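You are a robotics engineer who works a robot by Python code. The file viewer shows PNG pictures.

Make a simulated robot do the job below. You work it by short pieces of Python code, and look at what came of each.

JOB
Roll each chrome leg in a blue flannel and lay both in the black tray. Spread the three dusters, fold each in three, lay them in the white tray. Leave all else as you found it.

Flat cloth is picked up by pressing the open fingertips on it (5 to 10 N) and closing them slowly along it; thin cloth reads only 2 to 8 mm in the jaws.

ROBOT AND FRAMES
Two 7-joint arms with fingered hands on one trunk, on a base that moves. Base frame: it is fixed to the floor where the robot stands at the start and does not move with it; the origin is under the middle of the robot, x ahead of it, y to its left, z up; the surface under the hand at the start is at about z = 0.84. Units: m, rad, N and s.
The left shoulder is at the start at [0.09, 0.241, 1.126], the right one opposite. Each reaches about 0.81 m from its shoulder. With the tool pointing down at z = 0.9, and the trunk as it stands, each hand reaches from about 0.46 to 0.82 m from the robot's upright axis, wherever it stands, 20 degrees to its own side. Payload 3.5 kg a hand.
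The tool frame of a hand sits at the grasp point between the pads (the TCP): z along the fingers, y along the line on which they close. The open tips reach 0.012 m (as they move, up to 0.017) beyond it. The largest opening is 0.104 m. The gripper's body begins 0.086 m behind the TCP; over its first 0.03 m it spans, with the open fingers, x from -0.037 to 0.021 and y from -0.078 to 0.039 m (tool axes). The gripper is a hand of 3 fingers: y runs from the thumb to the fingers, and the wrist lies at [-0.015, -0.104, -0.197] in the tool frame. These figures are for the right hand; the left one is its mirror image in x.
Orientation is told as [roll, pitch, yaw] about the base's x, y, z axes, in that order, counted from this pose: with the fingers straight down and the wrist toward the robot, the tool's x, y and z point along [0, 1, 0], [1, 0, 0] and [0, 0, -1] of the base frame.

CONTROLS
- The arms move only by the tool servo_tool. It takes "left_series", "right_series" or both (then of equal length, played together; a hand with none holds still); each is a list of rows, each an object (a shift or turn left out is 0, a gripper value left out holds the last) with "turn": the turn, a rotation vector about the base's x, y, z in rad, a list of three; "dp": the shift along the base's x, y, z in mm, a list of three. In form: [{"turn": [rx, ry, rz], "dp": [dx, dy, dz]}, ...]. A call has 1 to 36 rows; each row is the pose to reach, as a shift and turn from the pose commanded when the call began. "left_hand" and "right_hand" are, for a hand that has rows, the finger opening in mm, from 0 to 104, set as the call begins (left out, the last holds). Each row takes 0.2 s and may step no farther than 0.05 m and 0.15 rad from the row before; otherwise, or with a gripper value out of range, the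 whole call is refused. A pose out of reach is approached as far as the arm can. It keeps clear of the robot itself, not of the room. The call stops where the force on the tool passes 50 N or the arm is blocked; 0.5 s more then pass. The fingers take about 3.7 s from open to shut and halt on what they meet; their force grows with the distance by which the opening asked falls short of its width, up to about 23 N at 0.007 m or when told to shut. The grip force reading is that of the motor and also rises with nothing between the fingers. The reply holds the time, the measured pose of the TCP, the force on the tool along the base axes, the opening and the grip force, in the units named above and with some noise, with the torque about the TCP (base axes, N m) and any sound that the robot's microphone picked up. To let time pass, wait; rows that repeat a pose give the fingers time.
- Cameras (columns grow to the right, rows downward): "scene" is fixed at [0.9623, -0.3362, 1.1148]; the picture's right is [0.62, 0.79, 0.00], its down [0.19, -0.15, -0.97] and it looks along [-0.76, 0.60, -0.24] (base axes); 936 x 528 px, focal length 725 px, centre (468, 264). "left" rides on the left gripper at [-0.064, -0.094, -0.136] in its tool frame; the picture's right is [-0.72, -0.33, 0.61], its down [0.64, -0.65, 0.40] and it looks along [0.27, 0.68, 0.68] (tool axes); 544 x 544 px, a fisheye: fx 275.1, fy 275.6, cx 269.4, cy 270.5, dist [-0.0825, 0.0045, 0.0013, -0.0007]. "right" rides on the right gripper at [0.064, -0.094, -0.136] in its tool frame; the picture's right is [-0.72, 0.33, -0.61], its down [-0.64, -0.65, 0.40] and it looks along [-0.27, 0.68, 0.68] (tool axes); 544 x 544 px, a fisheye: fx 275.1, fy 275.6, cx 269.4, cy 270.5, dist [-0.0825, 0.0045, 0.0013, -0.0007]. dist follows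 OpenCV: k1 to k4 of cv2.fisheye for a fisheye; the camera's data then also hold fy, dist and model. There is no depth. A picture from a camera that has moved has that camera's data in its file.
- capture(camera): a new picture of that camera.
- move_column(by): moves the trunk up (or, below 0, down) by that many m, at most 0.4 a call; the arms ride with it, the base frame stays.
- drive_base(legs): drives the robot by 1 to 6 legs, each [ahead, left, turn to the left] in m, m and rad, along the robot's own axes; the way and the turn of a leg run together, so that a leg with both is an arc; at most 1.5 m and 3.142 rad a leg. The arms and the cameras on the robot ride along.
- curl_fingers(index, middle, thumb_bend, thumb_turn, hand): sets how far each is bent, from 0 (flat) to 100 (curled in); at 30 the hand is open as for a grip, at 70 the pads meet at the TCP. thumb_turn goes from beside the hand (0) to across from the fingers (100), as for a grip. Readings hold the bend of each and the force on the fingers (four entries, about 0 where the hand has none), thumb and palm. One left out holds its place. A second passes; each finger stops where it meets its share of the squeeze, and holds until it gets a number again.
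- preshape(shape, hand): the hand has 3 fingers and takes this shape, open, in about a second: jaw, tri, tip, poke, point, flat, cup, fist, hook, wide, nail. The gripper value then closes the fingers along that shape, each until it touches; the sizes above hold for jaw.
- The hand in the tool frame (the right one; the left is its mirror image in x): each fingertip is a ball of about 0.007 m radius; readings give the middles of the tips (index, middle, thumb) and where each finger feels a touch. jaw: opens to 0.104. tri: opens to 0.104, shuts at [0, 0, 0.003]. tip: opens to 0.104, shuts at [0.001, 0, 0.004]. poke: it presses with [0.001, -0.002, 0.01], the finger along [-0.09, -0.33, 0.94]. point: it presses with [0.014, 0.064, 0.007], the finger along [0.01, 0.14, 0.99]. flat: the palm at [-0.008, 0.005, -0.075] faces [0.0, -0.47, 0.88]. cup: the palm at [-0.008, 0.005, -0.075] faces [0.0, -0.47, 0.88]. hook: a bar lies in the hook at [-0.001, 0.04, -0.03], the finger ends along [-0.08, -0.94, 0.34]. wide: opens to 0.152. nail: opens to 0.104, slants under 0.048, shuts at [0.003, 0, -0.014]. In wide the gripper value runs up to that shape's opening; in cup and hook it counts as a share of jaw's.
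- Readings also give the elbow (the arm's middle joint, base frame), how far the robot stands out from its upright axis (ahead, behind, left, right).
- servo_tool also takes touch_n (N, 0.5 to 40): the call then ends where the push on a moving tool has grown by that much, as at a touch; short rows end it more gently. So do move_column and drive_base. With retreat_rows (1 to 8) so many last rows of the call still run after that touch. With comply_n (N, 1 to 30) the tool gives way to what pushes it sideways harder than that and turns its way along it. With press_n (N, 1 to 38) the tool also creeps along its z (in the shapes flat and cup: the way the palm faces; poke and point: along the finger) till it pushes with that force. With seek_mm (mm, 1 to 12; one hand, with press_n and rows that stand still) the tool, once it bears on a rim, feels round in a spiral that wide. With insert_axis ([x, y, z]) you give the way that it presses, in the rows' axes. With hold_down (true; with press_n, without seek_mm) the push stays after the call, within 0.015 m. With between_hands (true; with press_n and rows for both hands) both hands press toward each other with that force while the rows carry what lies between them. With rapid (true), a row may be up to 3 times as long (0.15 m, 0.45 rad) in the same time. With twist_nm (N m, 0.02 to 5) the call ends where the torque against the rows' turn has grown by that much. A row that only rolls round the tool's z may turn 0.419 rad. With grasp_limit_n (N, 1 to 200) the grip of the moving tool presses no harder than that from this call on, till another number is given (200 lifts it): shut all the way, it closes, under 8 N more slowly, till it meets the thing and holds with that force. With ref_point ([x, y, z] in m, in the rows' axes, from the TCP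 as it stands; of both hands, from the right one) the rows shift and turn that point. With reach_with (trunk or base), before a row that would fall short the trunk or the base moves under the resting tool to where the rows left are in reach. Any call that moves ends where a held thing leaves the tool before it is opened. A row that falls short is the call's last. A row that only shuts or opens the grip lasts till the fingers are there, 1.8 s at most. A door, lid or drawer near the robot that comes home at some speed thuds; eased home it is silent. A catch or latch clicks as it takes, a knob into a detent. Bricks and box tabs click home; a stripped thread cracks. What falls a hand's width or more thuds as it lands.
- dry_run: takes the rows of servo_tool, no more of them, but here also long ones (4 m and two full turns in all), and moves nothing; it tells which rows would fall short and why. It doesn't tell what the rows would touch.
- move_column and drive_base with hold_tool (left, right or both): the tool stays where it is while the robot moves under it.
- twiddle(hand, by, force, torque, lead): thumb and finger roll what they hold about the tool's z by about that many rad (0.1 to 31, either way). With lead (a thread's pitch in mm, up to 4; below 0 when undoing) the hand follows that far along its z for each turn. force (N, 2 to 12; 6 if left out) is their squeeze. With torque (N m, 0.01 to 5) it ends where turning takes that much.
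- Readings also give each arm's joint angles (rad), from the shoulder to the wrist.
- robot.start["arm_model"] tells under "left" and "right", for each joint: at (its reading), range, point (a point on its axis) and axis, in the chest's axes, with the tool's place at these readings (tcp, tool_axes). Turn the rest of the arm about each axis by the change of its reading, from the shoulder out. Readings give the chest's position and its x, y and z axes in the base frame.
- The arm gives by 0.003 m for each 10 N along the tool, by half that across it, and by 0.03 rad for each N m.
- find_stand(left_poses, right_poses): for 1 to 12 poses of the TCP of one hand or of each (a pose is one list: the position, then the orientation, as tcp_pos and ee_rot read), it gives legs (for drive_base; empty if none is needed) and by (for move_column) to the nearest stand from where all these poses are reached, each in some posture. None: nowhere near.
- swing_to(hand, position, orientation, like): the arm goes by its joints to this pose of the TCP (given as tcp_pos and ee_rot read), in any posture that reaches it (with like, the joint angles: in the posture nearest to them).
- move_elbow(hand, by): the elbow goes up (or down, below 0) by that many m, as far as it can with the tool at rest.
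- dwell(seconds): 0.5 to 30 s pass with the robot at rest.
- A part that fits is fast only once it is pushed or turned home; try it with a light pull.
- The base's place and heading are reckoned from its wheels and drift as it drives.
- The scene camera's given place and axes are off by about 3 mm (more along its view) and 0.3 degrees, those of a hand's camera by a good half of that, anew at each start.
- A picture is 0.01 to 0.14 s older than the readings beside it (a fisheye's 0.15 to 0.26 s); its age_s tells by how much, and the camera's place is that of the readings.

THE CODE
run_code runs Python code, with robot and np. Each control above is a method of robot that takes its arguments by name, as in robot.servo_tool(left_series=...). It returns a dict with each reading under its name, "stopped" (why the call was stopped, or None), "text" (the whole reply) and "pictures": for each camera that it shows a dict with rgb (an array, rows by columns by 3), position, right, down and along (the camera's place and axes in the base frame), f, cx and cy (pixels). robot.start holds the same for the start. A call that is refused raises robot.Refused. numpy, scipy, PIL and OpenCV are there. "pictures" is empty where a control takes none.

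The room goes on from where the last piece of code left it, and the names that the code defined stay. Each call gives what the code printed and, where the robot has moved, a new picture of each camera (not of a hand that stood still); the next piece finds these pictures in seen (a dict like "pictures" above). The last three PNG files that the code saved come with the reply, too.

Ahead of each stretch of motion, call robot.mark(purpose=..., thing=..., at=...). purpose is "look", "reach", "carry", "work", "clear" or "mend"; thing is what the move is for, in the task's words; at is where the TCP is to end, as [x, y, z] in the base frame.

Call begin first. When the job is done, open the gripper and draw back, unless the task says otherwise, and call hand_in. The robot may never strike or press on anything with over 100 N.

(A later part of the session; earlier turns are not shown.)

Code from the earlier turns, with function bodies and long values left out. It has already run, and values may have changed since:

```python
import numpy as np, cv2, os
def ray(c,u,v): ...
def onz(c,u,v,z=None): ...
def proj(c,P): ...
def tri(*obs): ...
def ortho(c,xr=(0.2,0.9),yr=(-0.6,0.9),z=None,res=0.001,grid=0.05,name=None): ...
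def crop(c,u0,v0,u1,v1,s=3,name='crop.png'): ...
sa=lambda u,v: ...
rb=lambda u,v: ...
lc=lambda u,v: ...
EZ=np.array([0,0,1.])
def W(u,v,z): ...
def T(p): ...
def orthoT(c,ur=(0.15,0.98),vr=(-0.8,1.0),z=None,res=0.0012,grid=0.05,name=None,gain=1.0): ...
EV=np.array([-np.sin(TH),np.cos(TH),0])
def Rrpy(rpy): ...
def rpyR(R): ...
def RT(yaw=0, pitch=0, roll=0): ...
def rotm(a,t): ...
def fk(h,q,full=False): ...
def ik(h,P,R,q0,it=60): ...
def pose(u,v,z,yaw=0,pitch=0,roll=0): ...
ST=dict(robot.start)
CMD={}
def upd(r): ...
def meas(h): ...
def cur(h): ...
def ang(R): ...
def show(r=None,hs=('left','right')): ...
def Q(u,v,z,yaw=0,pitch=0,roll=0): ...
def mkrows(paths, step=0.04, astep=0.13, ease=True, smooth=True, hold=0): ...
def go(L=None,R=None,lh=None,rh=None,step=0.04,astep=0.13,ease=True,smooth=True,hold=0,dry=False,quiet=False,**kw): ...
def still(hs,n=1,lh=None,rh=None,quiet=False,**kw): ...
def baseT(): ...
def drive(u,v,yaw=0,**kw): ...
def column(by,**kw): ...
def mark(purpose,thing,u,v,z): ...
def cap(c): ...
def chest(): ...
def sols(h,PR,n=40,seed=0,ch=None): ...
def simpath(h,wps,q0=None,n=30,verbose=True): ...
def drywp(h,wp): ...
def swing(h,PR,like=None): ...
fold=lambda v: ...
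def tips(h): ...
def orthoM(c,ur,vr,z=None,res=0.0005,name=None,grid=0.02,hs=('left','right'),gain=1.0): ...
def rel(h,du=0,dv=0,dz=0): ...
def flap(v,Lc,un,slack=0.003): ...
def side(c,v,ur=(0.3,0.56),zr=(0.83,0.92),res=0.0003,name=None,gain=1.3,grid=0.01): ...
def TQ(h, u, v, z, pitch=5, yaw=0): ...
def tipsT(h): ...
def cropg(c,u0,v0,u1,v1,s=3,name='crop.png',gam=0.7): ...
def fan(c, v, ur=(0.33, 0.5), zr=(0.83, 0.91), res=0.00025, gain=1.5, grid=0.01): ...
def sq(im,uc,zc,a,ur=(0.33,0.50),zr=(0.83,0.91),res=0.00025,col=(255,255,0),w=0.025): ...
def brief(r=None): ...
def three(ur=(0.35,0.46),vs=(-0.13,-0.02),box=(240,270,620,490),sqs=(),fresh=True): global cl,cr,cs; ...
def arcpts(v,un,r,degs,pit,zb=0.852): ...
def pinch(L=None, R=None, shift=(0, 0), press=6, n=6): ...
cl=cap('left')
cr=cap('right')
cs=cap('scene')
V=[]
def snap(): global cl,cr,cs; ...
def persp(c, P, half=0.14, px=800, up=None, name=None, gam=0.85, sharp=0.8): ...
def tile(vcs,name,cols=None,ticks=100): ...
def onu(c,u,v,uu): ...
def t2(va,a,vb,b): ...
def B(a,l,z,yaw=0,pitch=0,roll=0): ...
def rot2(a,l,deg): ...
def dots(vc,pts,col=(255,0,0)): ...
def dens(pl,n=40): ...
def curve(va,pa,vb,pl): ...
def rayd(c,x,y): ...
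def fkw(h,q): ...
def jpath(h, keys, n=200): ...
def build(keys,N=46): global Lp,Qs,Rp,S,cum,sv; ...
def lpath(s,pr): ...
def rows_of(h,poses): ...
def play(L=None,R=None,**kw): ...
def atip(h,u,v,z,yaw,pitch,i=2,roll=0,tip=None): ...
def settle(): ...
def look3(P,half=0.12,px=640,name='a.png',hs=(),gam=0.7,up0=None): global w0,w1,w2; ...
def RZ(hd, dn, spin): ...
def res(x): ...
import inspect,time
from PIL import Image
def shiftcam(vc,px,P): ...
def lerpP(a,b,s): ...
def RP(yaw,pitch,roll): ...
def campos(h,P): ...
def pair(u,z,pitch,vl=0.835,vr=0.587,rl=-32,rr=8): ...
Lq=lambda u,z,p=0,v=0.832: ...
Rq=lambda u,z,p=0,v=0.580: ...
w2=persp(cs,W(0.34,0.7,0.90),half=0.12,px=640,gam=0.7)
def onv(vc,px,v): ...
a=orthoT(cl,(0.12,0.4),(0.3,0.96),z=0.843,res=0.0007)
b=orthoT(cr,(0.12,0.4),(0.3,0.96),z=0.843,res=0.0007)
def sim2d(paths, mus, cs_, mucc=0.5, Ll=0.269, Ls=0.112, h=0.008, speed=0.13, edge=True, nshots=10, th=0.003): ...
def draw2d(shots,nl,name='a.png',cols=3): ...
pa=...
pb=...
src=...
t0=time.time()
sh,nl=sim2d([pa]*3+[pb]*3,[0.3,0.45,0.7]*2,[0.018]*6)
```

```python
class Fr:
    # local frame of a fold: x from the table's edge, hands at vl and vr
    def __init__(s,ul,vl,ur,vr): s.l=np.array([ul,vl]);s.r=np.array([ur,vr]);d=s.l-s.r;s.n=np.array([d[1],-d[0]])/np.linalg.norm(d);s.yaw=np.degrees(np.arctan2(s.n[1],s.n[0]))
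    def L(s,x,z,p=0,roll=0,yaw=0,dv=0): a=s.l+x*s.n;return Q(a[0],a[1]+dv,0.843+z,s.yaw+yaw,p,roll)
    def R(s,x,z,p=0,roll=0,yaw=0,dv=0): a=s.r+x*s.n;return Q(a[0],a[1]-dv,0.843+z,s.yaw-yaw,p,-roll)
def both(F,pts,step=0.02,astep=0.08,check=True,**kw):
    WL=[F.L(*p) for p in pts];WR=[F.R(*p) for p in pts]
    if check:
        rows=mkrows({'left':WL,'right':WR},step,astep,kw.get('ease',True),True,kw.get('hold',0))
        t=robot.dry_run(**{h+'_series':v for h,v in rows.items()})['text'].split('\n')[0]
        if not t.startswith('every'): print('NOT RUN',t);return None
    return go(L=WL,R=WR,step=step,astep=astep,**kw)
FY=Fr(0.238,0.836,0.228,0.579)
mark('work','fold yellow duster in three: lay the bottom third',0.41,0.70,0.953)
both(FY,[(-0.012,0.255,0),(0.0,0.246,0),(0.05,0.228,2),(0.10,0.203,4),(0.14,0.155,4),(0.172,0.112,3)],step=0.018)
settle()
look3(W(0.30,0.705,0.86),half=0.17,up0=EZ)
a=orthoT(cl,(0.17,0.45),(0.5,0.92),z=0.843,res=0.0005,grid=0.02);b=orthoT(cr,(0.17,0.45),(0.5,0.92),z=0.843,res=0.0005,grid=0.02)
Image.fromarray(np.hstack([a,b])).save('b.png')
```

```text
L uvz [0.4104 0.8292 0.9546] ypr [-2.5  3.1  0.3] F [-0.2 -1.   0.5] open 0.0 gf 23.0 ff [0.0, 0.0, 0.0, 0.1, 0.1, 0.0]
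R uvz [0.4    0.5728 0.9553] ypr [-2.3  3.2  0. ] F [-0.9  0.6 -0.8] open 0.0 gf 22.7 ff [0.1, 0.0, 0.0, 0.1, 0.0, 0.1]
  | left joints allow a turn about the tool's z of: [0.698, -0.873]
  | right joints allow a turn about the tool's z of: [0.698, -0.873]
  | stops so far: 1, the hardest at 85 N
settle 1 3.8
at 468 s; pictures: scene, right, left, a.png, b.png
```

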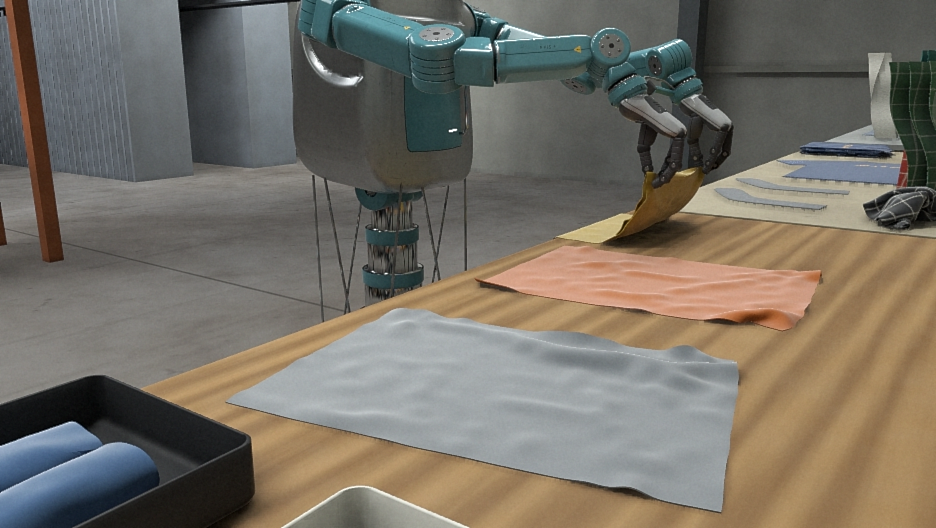

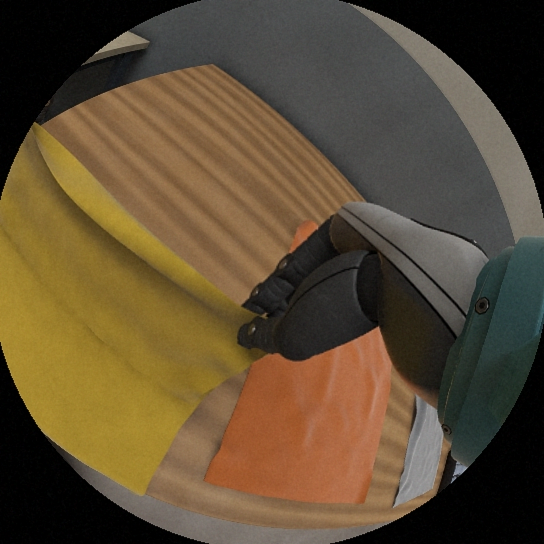

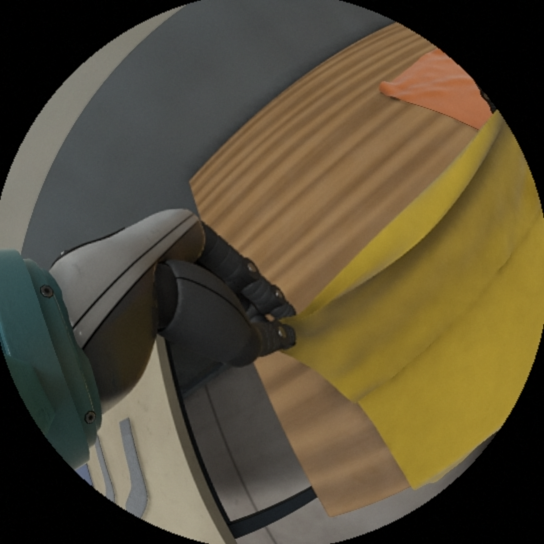

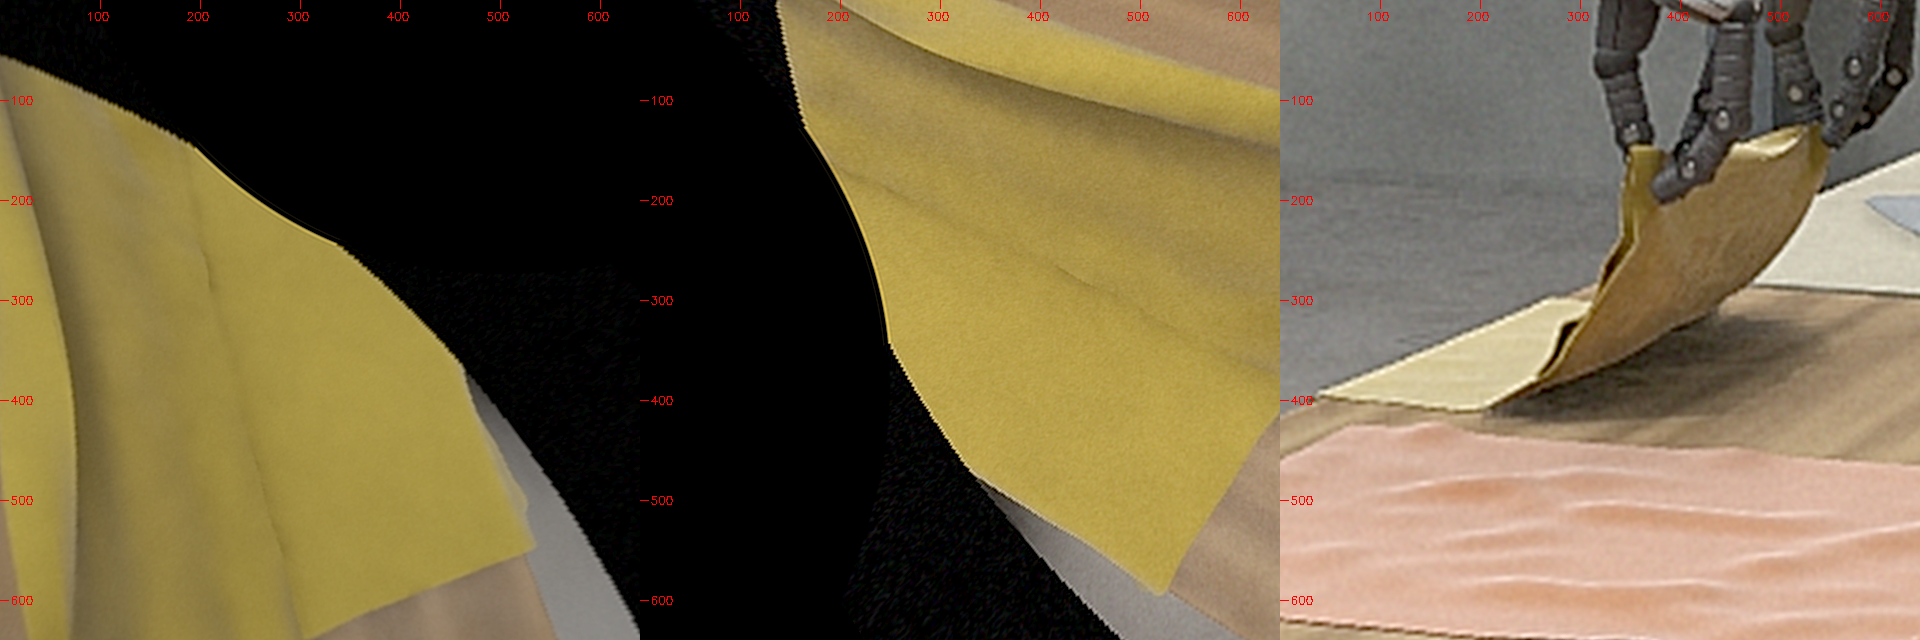

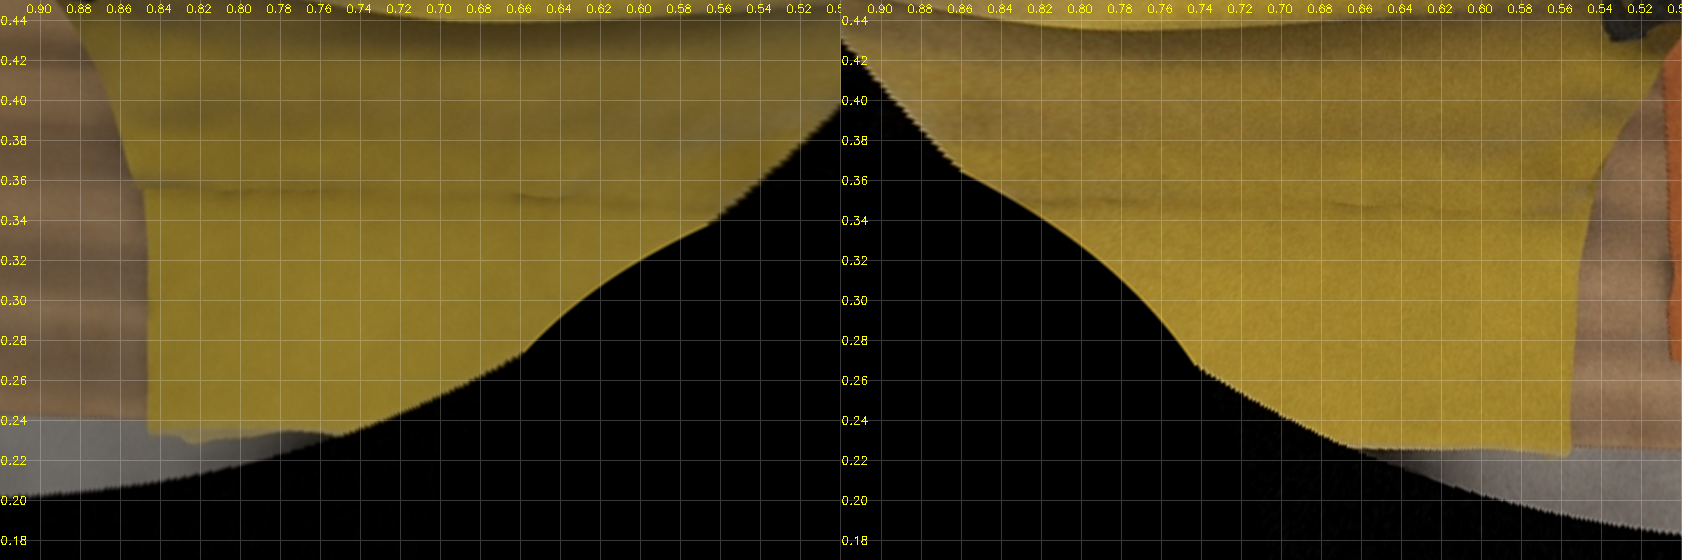

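```python
mark('work','fold yellow duster in three: fold back',0.22,0.707,0.866)
both(FY,[(0.135,0.115,0),(0.10,0.112,-6),(0.05,0.075,-20),(0.005,0.04,-35),(-0.013,0.022,-45)],step=0.016)
settle()
look3(W(0.26,0.705,0.855),half=0.17,up0=EZ)
```

```text
L uvz [0.2258 0.836  0.8654] ypr [ -2.4 -45.    0.3] F [-1.2 -4.5  0.8] open 0.0 gf 23.2 ff [0.0, 0.0, 0.1, 0.1, 0.1, 0.0]
R uvz [0.2154 0.5801 0.8653] ypr [ -2.  -44.7  -0.2] F [ 0.6  1.6 -2.6] open 0.0 gf 22.9 ff [0.0, 0.0, 0.0, 0.0, 0.0, 0.0]
  | left joints allow a turn about the tool's z of: [2.094, -2.094]
  | right joints allow a turn about the tool's z of: [2.269, -2.094]
  | stops so far: 1, the hardest at 85 N
settle 1 3.4
at 473 s; pictures: scene, right, left, a.png
```

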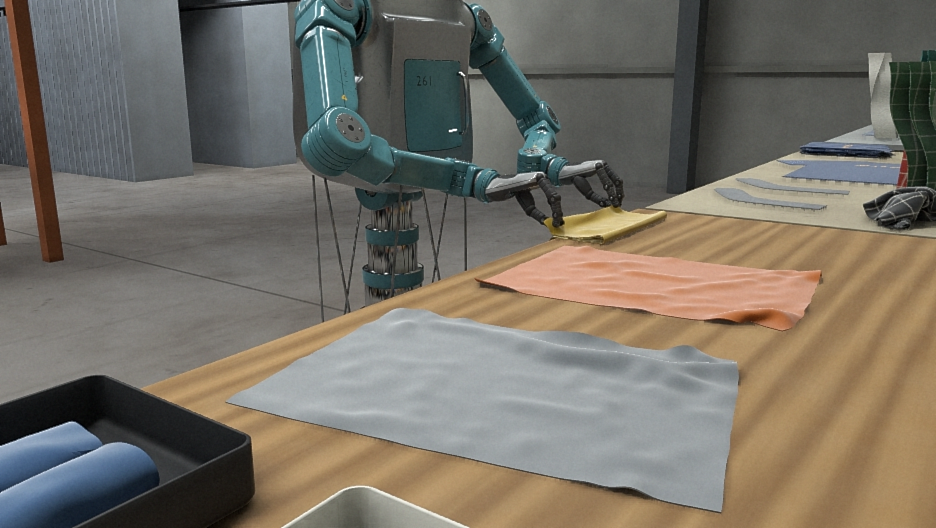

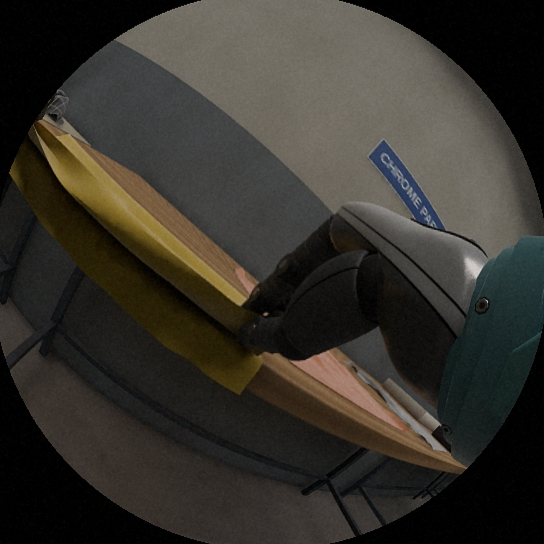

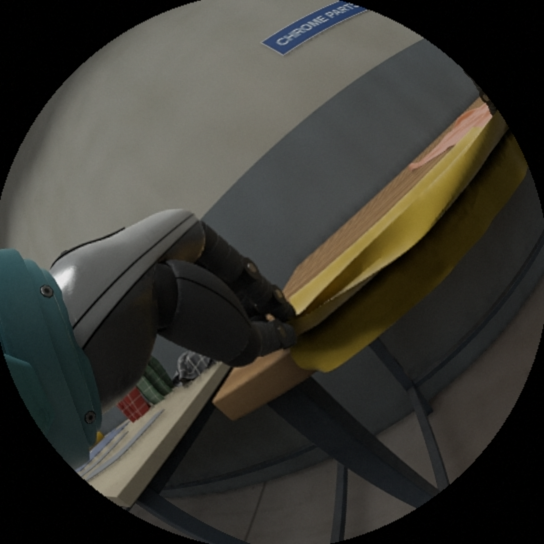

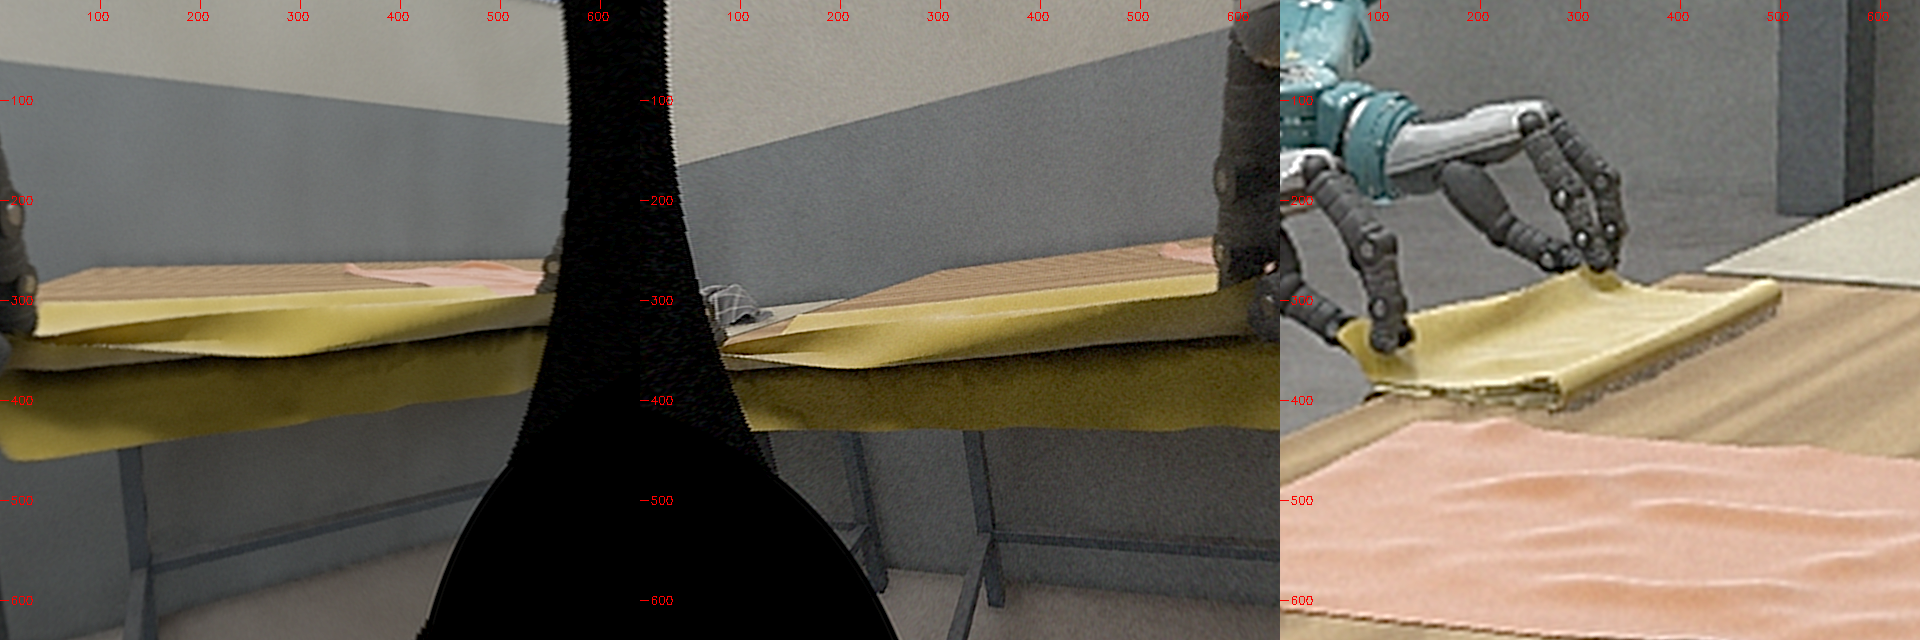

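```python
x0=persp(cl,W(0.225,0.83,0.84),half=0.06,px=640,up=EZ,gam=0.5);x1=persp(cr,W(0.215,0.575,0.84),half=0.06,px=640,up=EZ,gam=0.5);x2=persp(cs,W(0.25,0.56,0.85),half=0.1,px=640,gam=0.7)
tile([x0,x1,x2],'a.png')
print(T(cl['position']),T(cr['position']))
print('R corner',onv(cr,(240,393),0.554),'L',onv(cl,(303,368),0.845))
print('crease1',onv(w2,(283,400),0.553),onv(w2,(500,292),0.845),'tips',onv(w2,(108,340),0.567),onv(w2,(325,262),0.83),tipsT('right')[1],tipsT('left')[0])
```

```text
[0.0615 0.7793 0.8948] [0.0545 0.6505 0.8948]
R corner [0.2143 0.554  0.8142] L [0.2235 0.845  0.8323]
crease1 [0.3062 0.553  0.8452] [0.3116 0.845  0.8515] tips [0.2056 0.567  0.8642] [0.2094 0.83   0.8646] [0.2198 0.5677 0.864 ] [0.2326 0.8284 0.8655]
at 473 s; pictures: a.png
```

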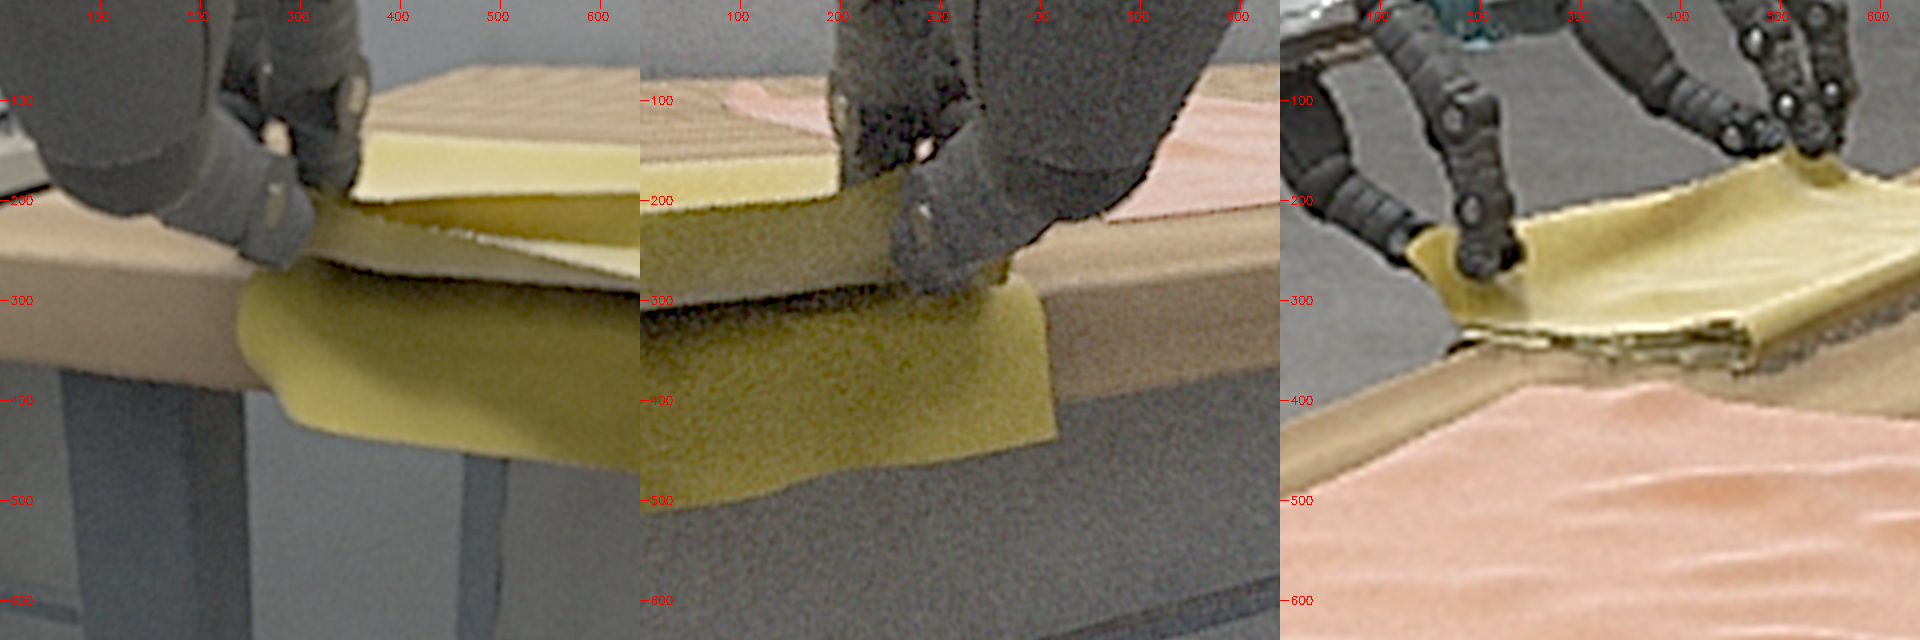

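```python
mark('clear','yellow duster',0.27,0.707,1.0)
both(FY,[(-0.019,0.012,-48)],step=0.004,check=False,quiet=True)
both(FY,[(-0.021,0.011,-48)],lh=36,rh=36,step=0.002,ease=False,hold=3,check=False,quiet=True)
both(FY,[(-0.05,0.02,-46),(-0.06,0.06,-35),(-0.01,0.13,-12),(0.045,0.157,0)],lh=50,rh=50,step=0.022,astep=0.1)
settle()
a=orthoT(cl,(0.15,0.45),(0.5,0.92),z=0.848,res=0.0005,grid=0.02);b=orthoT(cr,(0.15,0.45),(0.5,0.92),z=0.848,res=0.0005,grid=0.02)
Image.fromarray(np.hstack([a,b])).save('b.png')
look3(W(0.26,0.705,0.855),half=0.17)
```

```text
L uvz [0.2836 0.8337 1.0005] ypr [-2.6 -0.1  0.2] F [-0.7 -0.6  0.7] open 0.049 gf 0.0 ff [0.0, 0.1, 0.1, 0.1, 0.1, 0.0]
R uvz [0.2733 0.5778 1.0001] ypr [-2.2  0.4  0.2] F [-0.3 -0.  -0.2] open 0.0488 gf 0.1 ff [0.1, 0.1, 0.0, 0.1, 0.0, 0.1]
  | left joints allow a turn about the tool's z of: [2.269, -2.269]
  | right joints allow a turn about the tool's z of: [2.094, -2.269]
  | stops so far: 1, the hardest at 85 N
settle 1 3.1
at 479 s; pictures: scene, right, left, b.png, a.png
```

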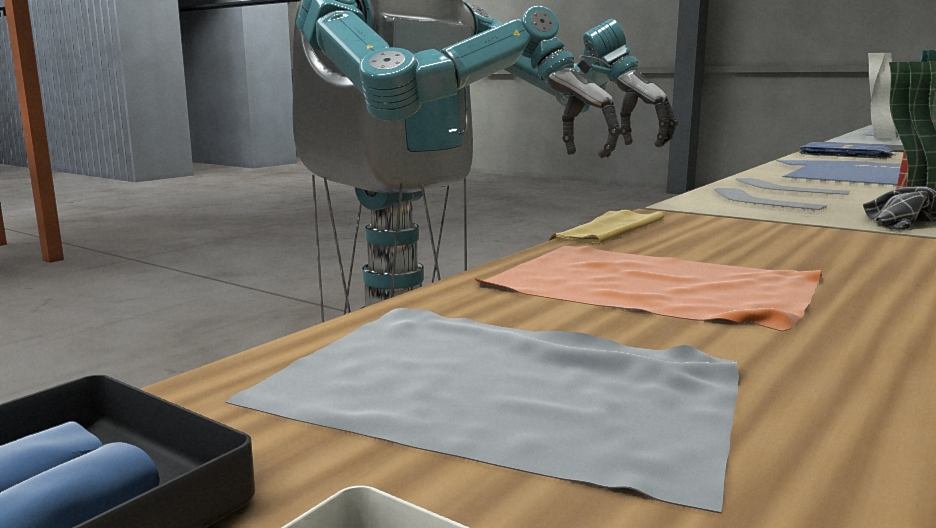

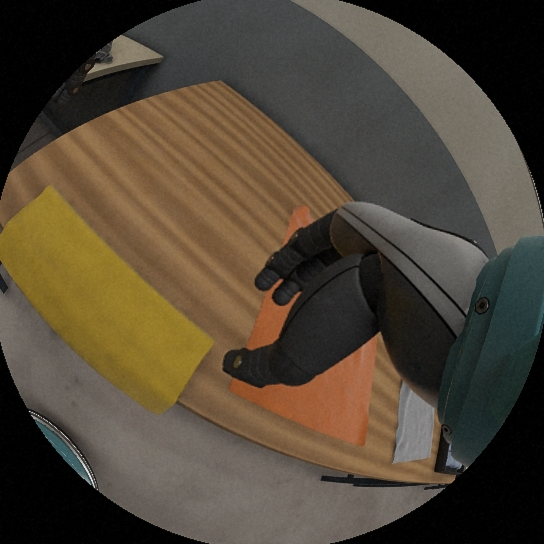

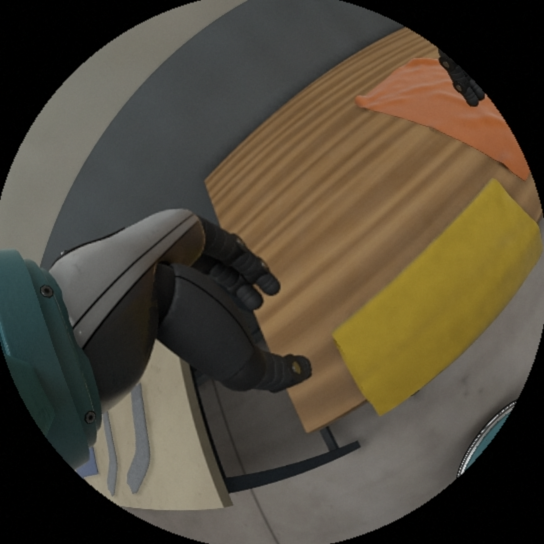

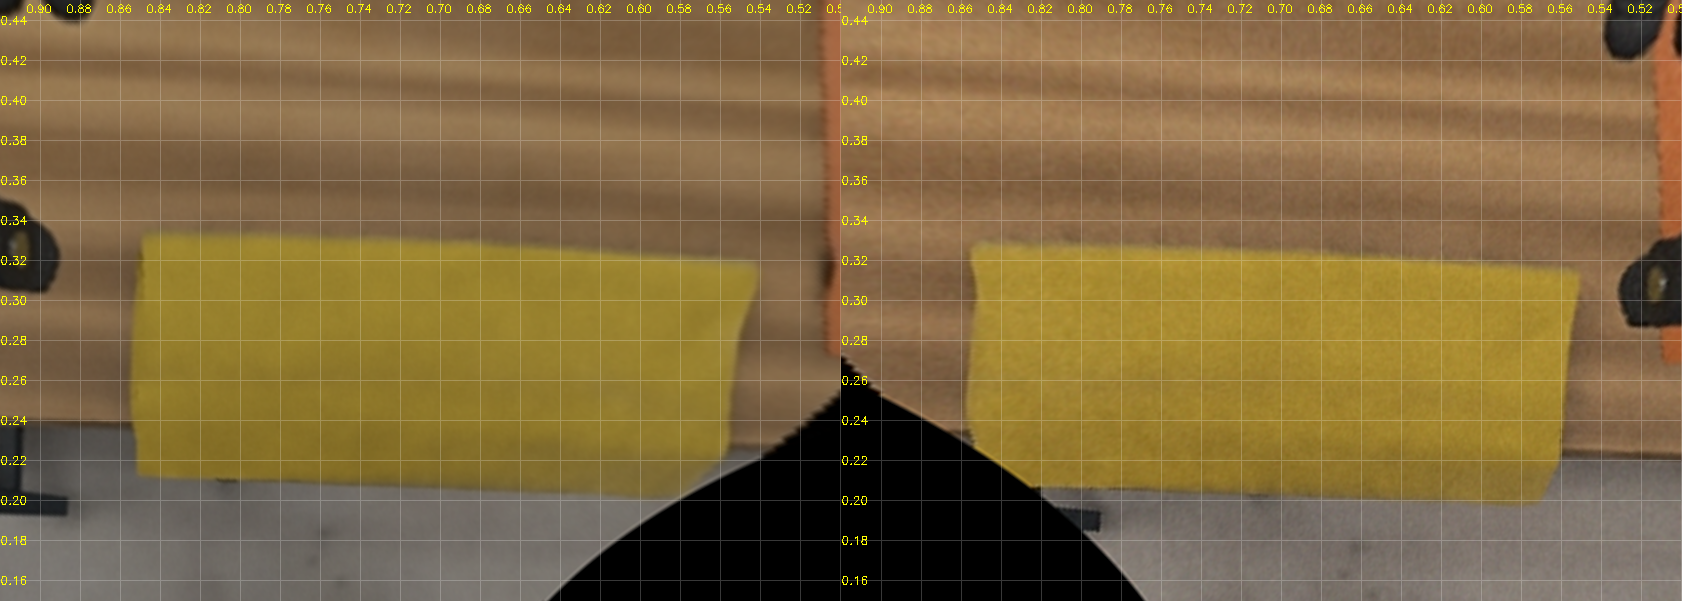

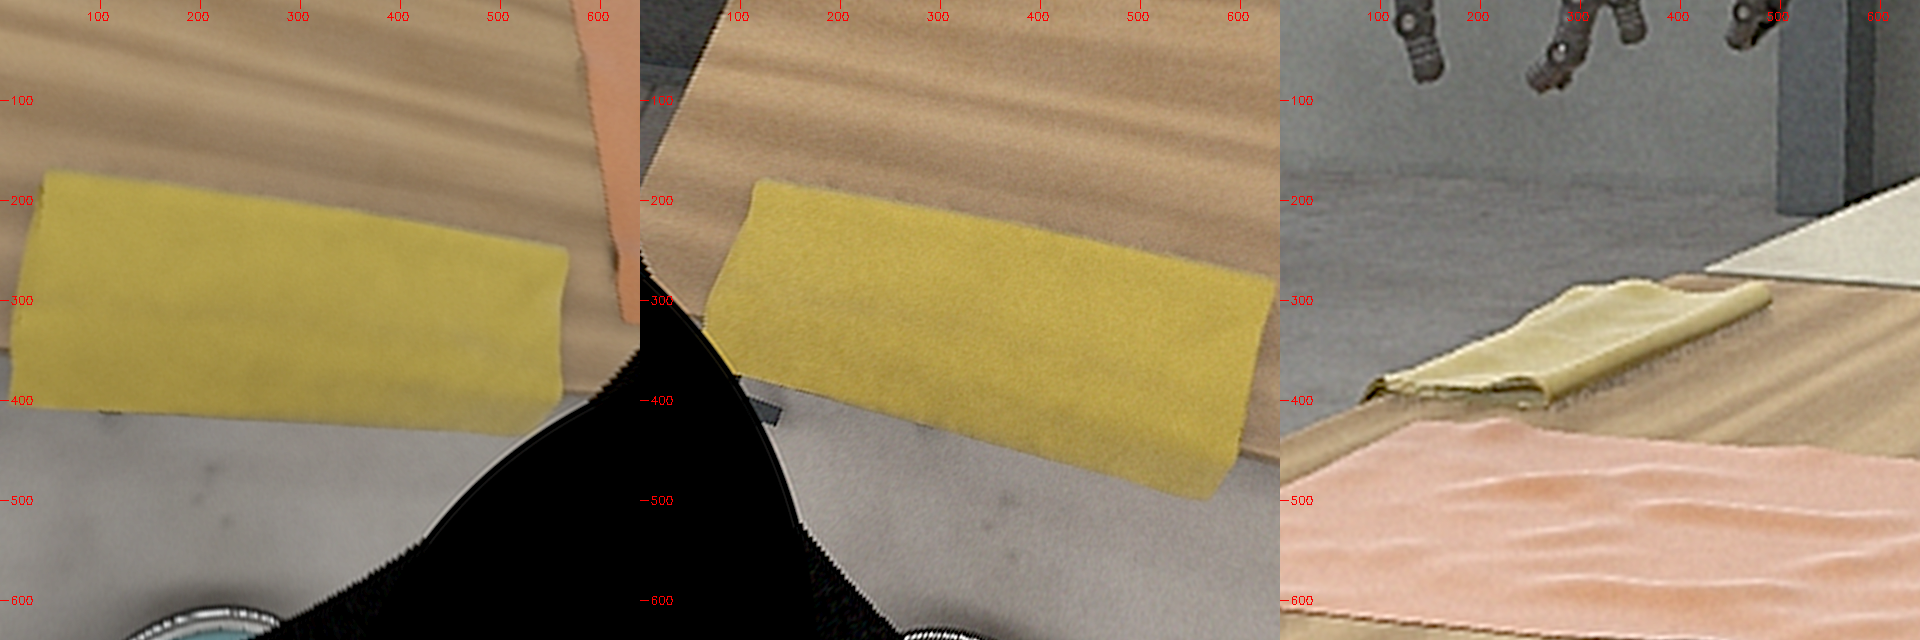

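```python
mark('reach','orange duster fold line',0.32,0.36,1.0)
drive(-0.235,0.352,-1.5)
snap()
a=orthoT(cl,(0.17,0.75),(0.12,0.60),z=0.844,res=0.0007);b=orthoT(cr,(0.17,0.75),(0.12,0.60),z=0.844,res=0.0007)
Image.fromarray(np.hstack([a,b])).save('a.png')
print([l for l in ST['text'].split('\n') if 'trunk' in l or 'stands' in l] if 'text' in ST else ST.keys())
```

```text
base [-0.2312  0.3486 -1.7593]
L uvz [0.3228 0.4791 1.0003] ypr [-2.8 -0.2  0.2] F [ 0.2 -0.8  0.4] open 0.049 gf 0.0 ff [0.0, 0.1, 0.1, 0.0, 0.1, 0.0]
R uvz [0.3106 0.2229 1.0003] ypr [-2.5  0.2  0.2] F [ 0.3 -0.2 -0.3] open 0.0488 gf 0.2 ff [0.0, 0.0, 0.0, 0.0, 0.0, 0.0]
  | stops so far: 1, the hardest at 85 N
['trunk travel left (down, up): [-0.224, 0.531]', 'stands out: [0.52, 0.24, 0.58, 0.32]']
at 481 s; pictures: scene, right, left, a.png
```

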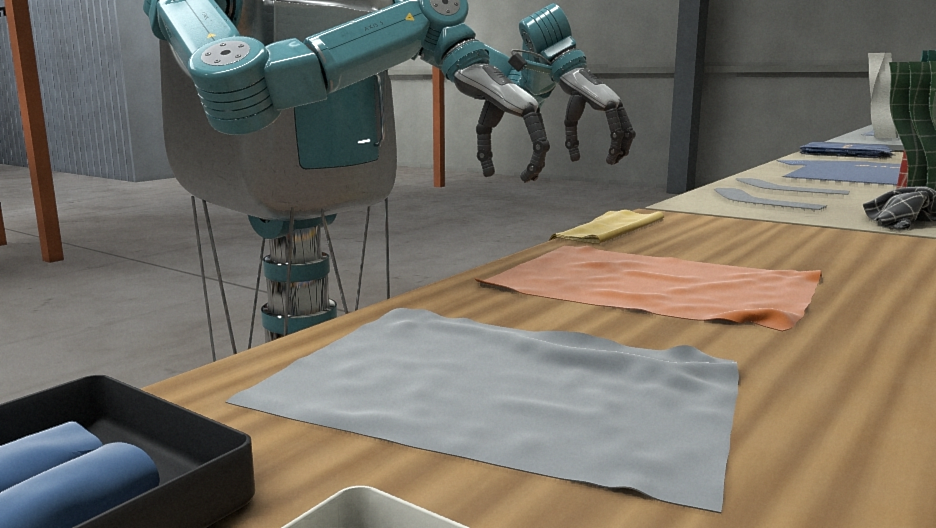

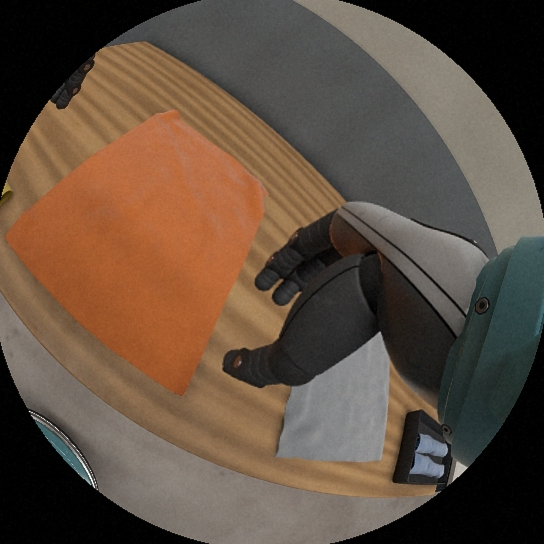

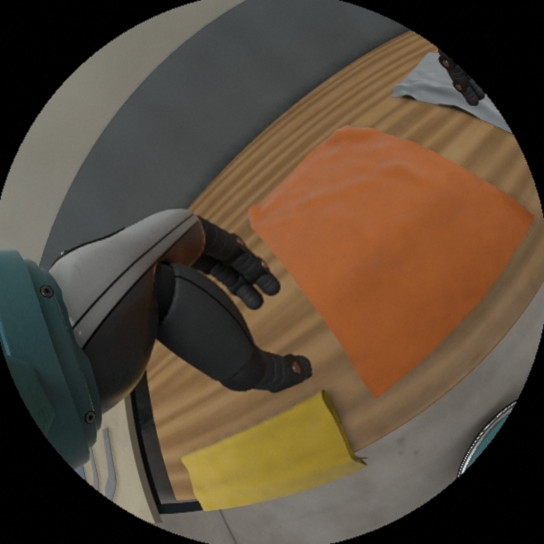

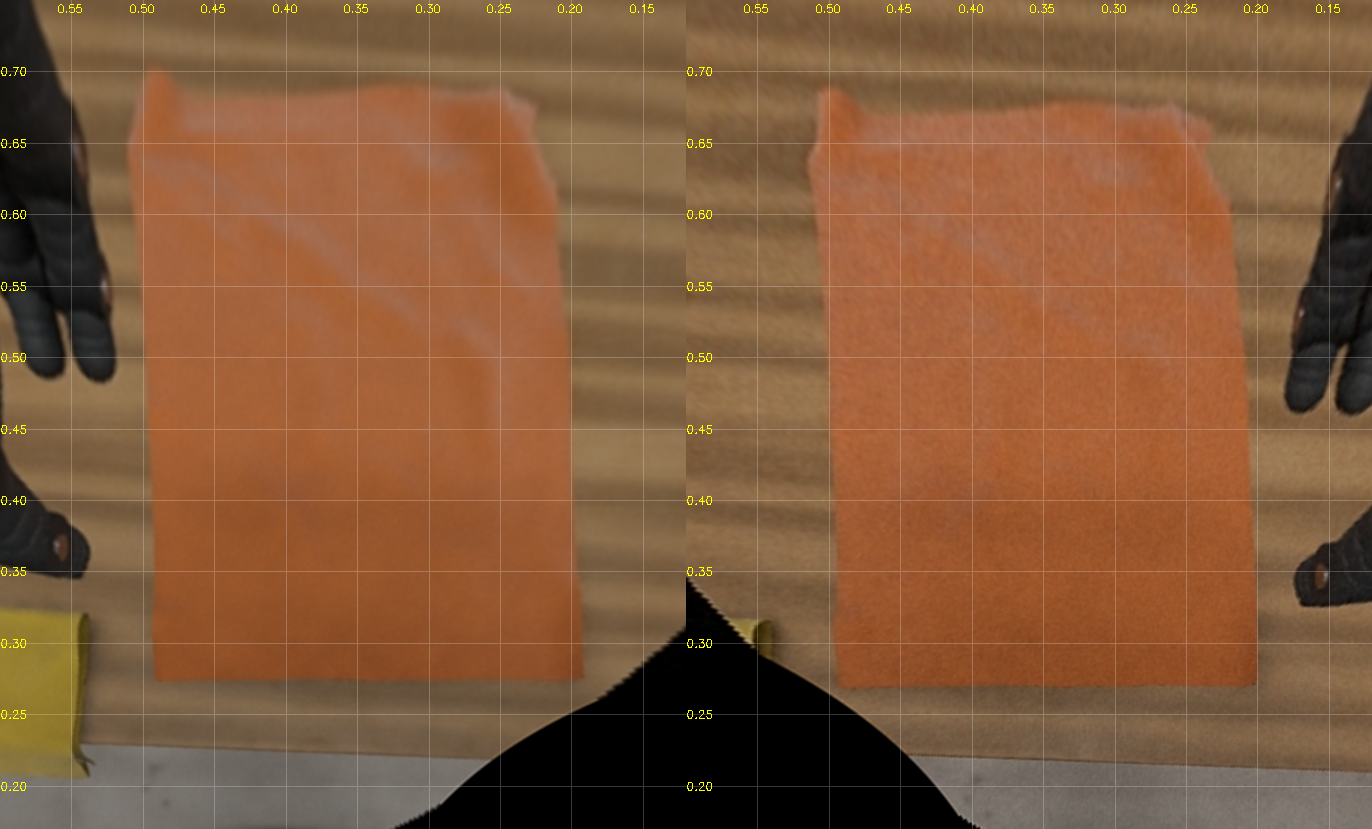

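```python
Vy=V[-1]
FO0=Fr(0.405,0.474,0.405,0.224)
mark('reach','orange duster fold line',0.405,0.349,0.855)
both(FO0,[(-0.015,0.06,0),(0,0.019,0)],step=0.025,quiet=True)
Vy2=snap()
pinch(FO0.L(0,0.011),FO0.R(0,0.011),press=7,n=9)
mark('work','fold orange duster in three: lift at the crease',0.40,0.349,0.93)
both(FO0,[(-0.003,0.087,0,0,0,0.002)],step=0.018,check=False);CMD.clear()
settle()
w0=persp(cl,meas('left')[0],half=0.06,px=640,up=EZ,gam=0.7);w1=persp(cr,meas('right')[0],half=0.06,px=640,up=EZ,gam=0.7);w2=persp(cs,W(0.39,0.35,0.90),half=0.12,px=640,gam=0.7)
tile([w0,w1,w2],'a.png')
x0=persp(Vy['l'],W(0.24,0.545,0.84),half=0.06,px=640,up=EV,gam=0.6);x1=persp(Vy['r'],W(0.24,0.545,0.84),half=0.08,px=640,up=EZ,gam=0.6)
tile([x0,x1],'b.png');print(T(Vy['l']['position']))
```

```text
L uvz [0.4055 0.473  0.856 ] ypr [-0.4 -0.4  0.1] F [ 0.6 -1.1  6.9] open 0.0 gf 22.8 ff [0.1, 0.0, 0.1, 0.1, 0.0, 0.1]
R uvz [0.4053 0.2245 0.8541] ypr [-0.2 -0.3  0.3] F [-0.1 -0.5  7.6] open 0.0 gf 23.2 ff [0.0, 0.0, 0.0, 0.1, 0.0, 0.1]
  | left joints allow a turn about the tool's z of: [1.047, -1.047]
  | right joints allow a turn about the tool's z of: [0.873, -0.873]
  | stops so far: 1, the hardest at 85 N
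L uvz [0.4011 0.4764 0.9256] ypr [0.2 0.3 0.1] F [-0.5 -1.9 -0.1] open 0.0 gf 23.1 ff [0.0, 0.0, 0.1, 0.0, 0.1, 0.0]
R uvz [0.402  0.2212 0.9262] ypr [ 0.3  0.4 -0.1] F [ 0.7  0.8 -1.3] open 0.0 gf 23.0 ff [0.0, 0.1, 0.1, 0.1, 0.0, 0.0]
  | left joints allow a turn about the tool's z of: [1.396, -1.222]
  | right joints allow a turn about the tool's z of: [1.047, -1.222]
  | stops so far: 1, the hardest at 85 N
settle 1 3.4
[0.2257 0.4203 1.1356]
at 491 s; pictures: scene, right, left, a.png, b.png
```

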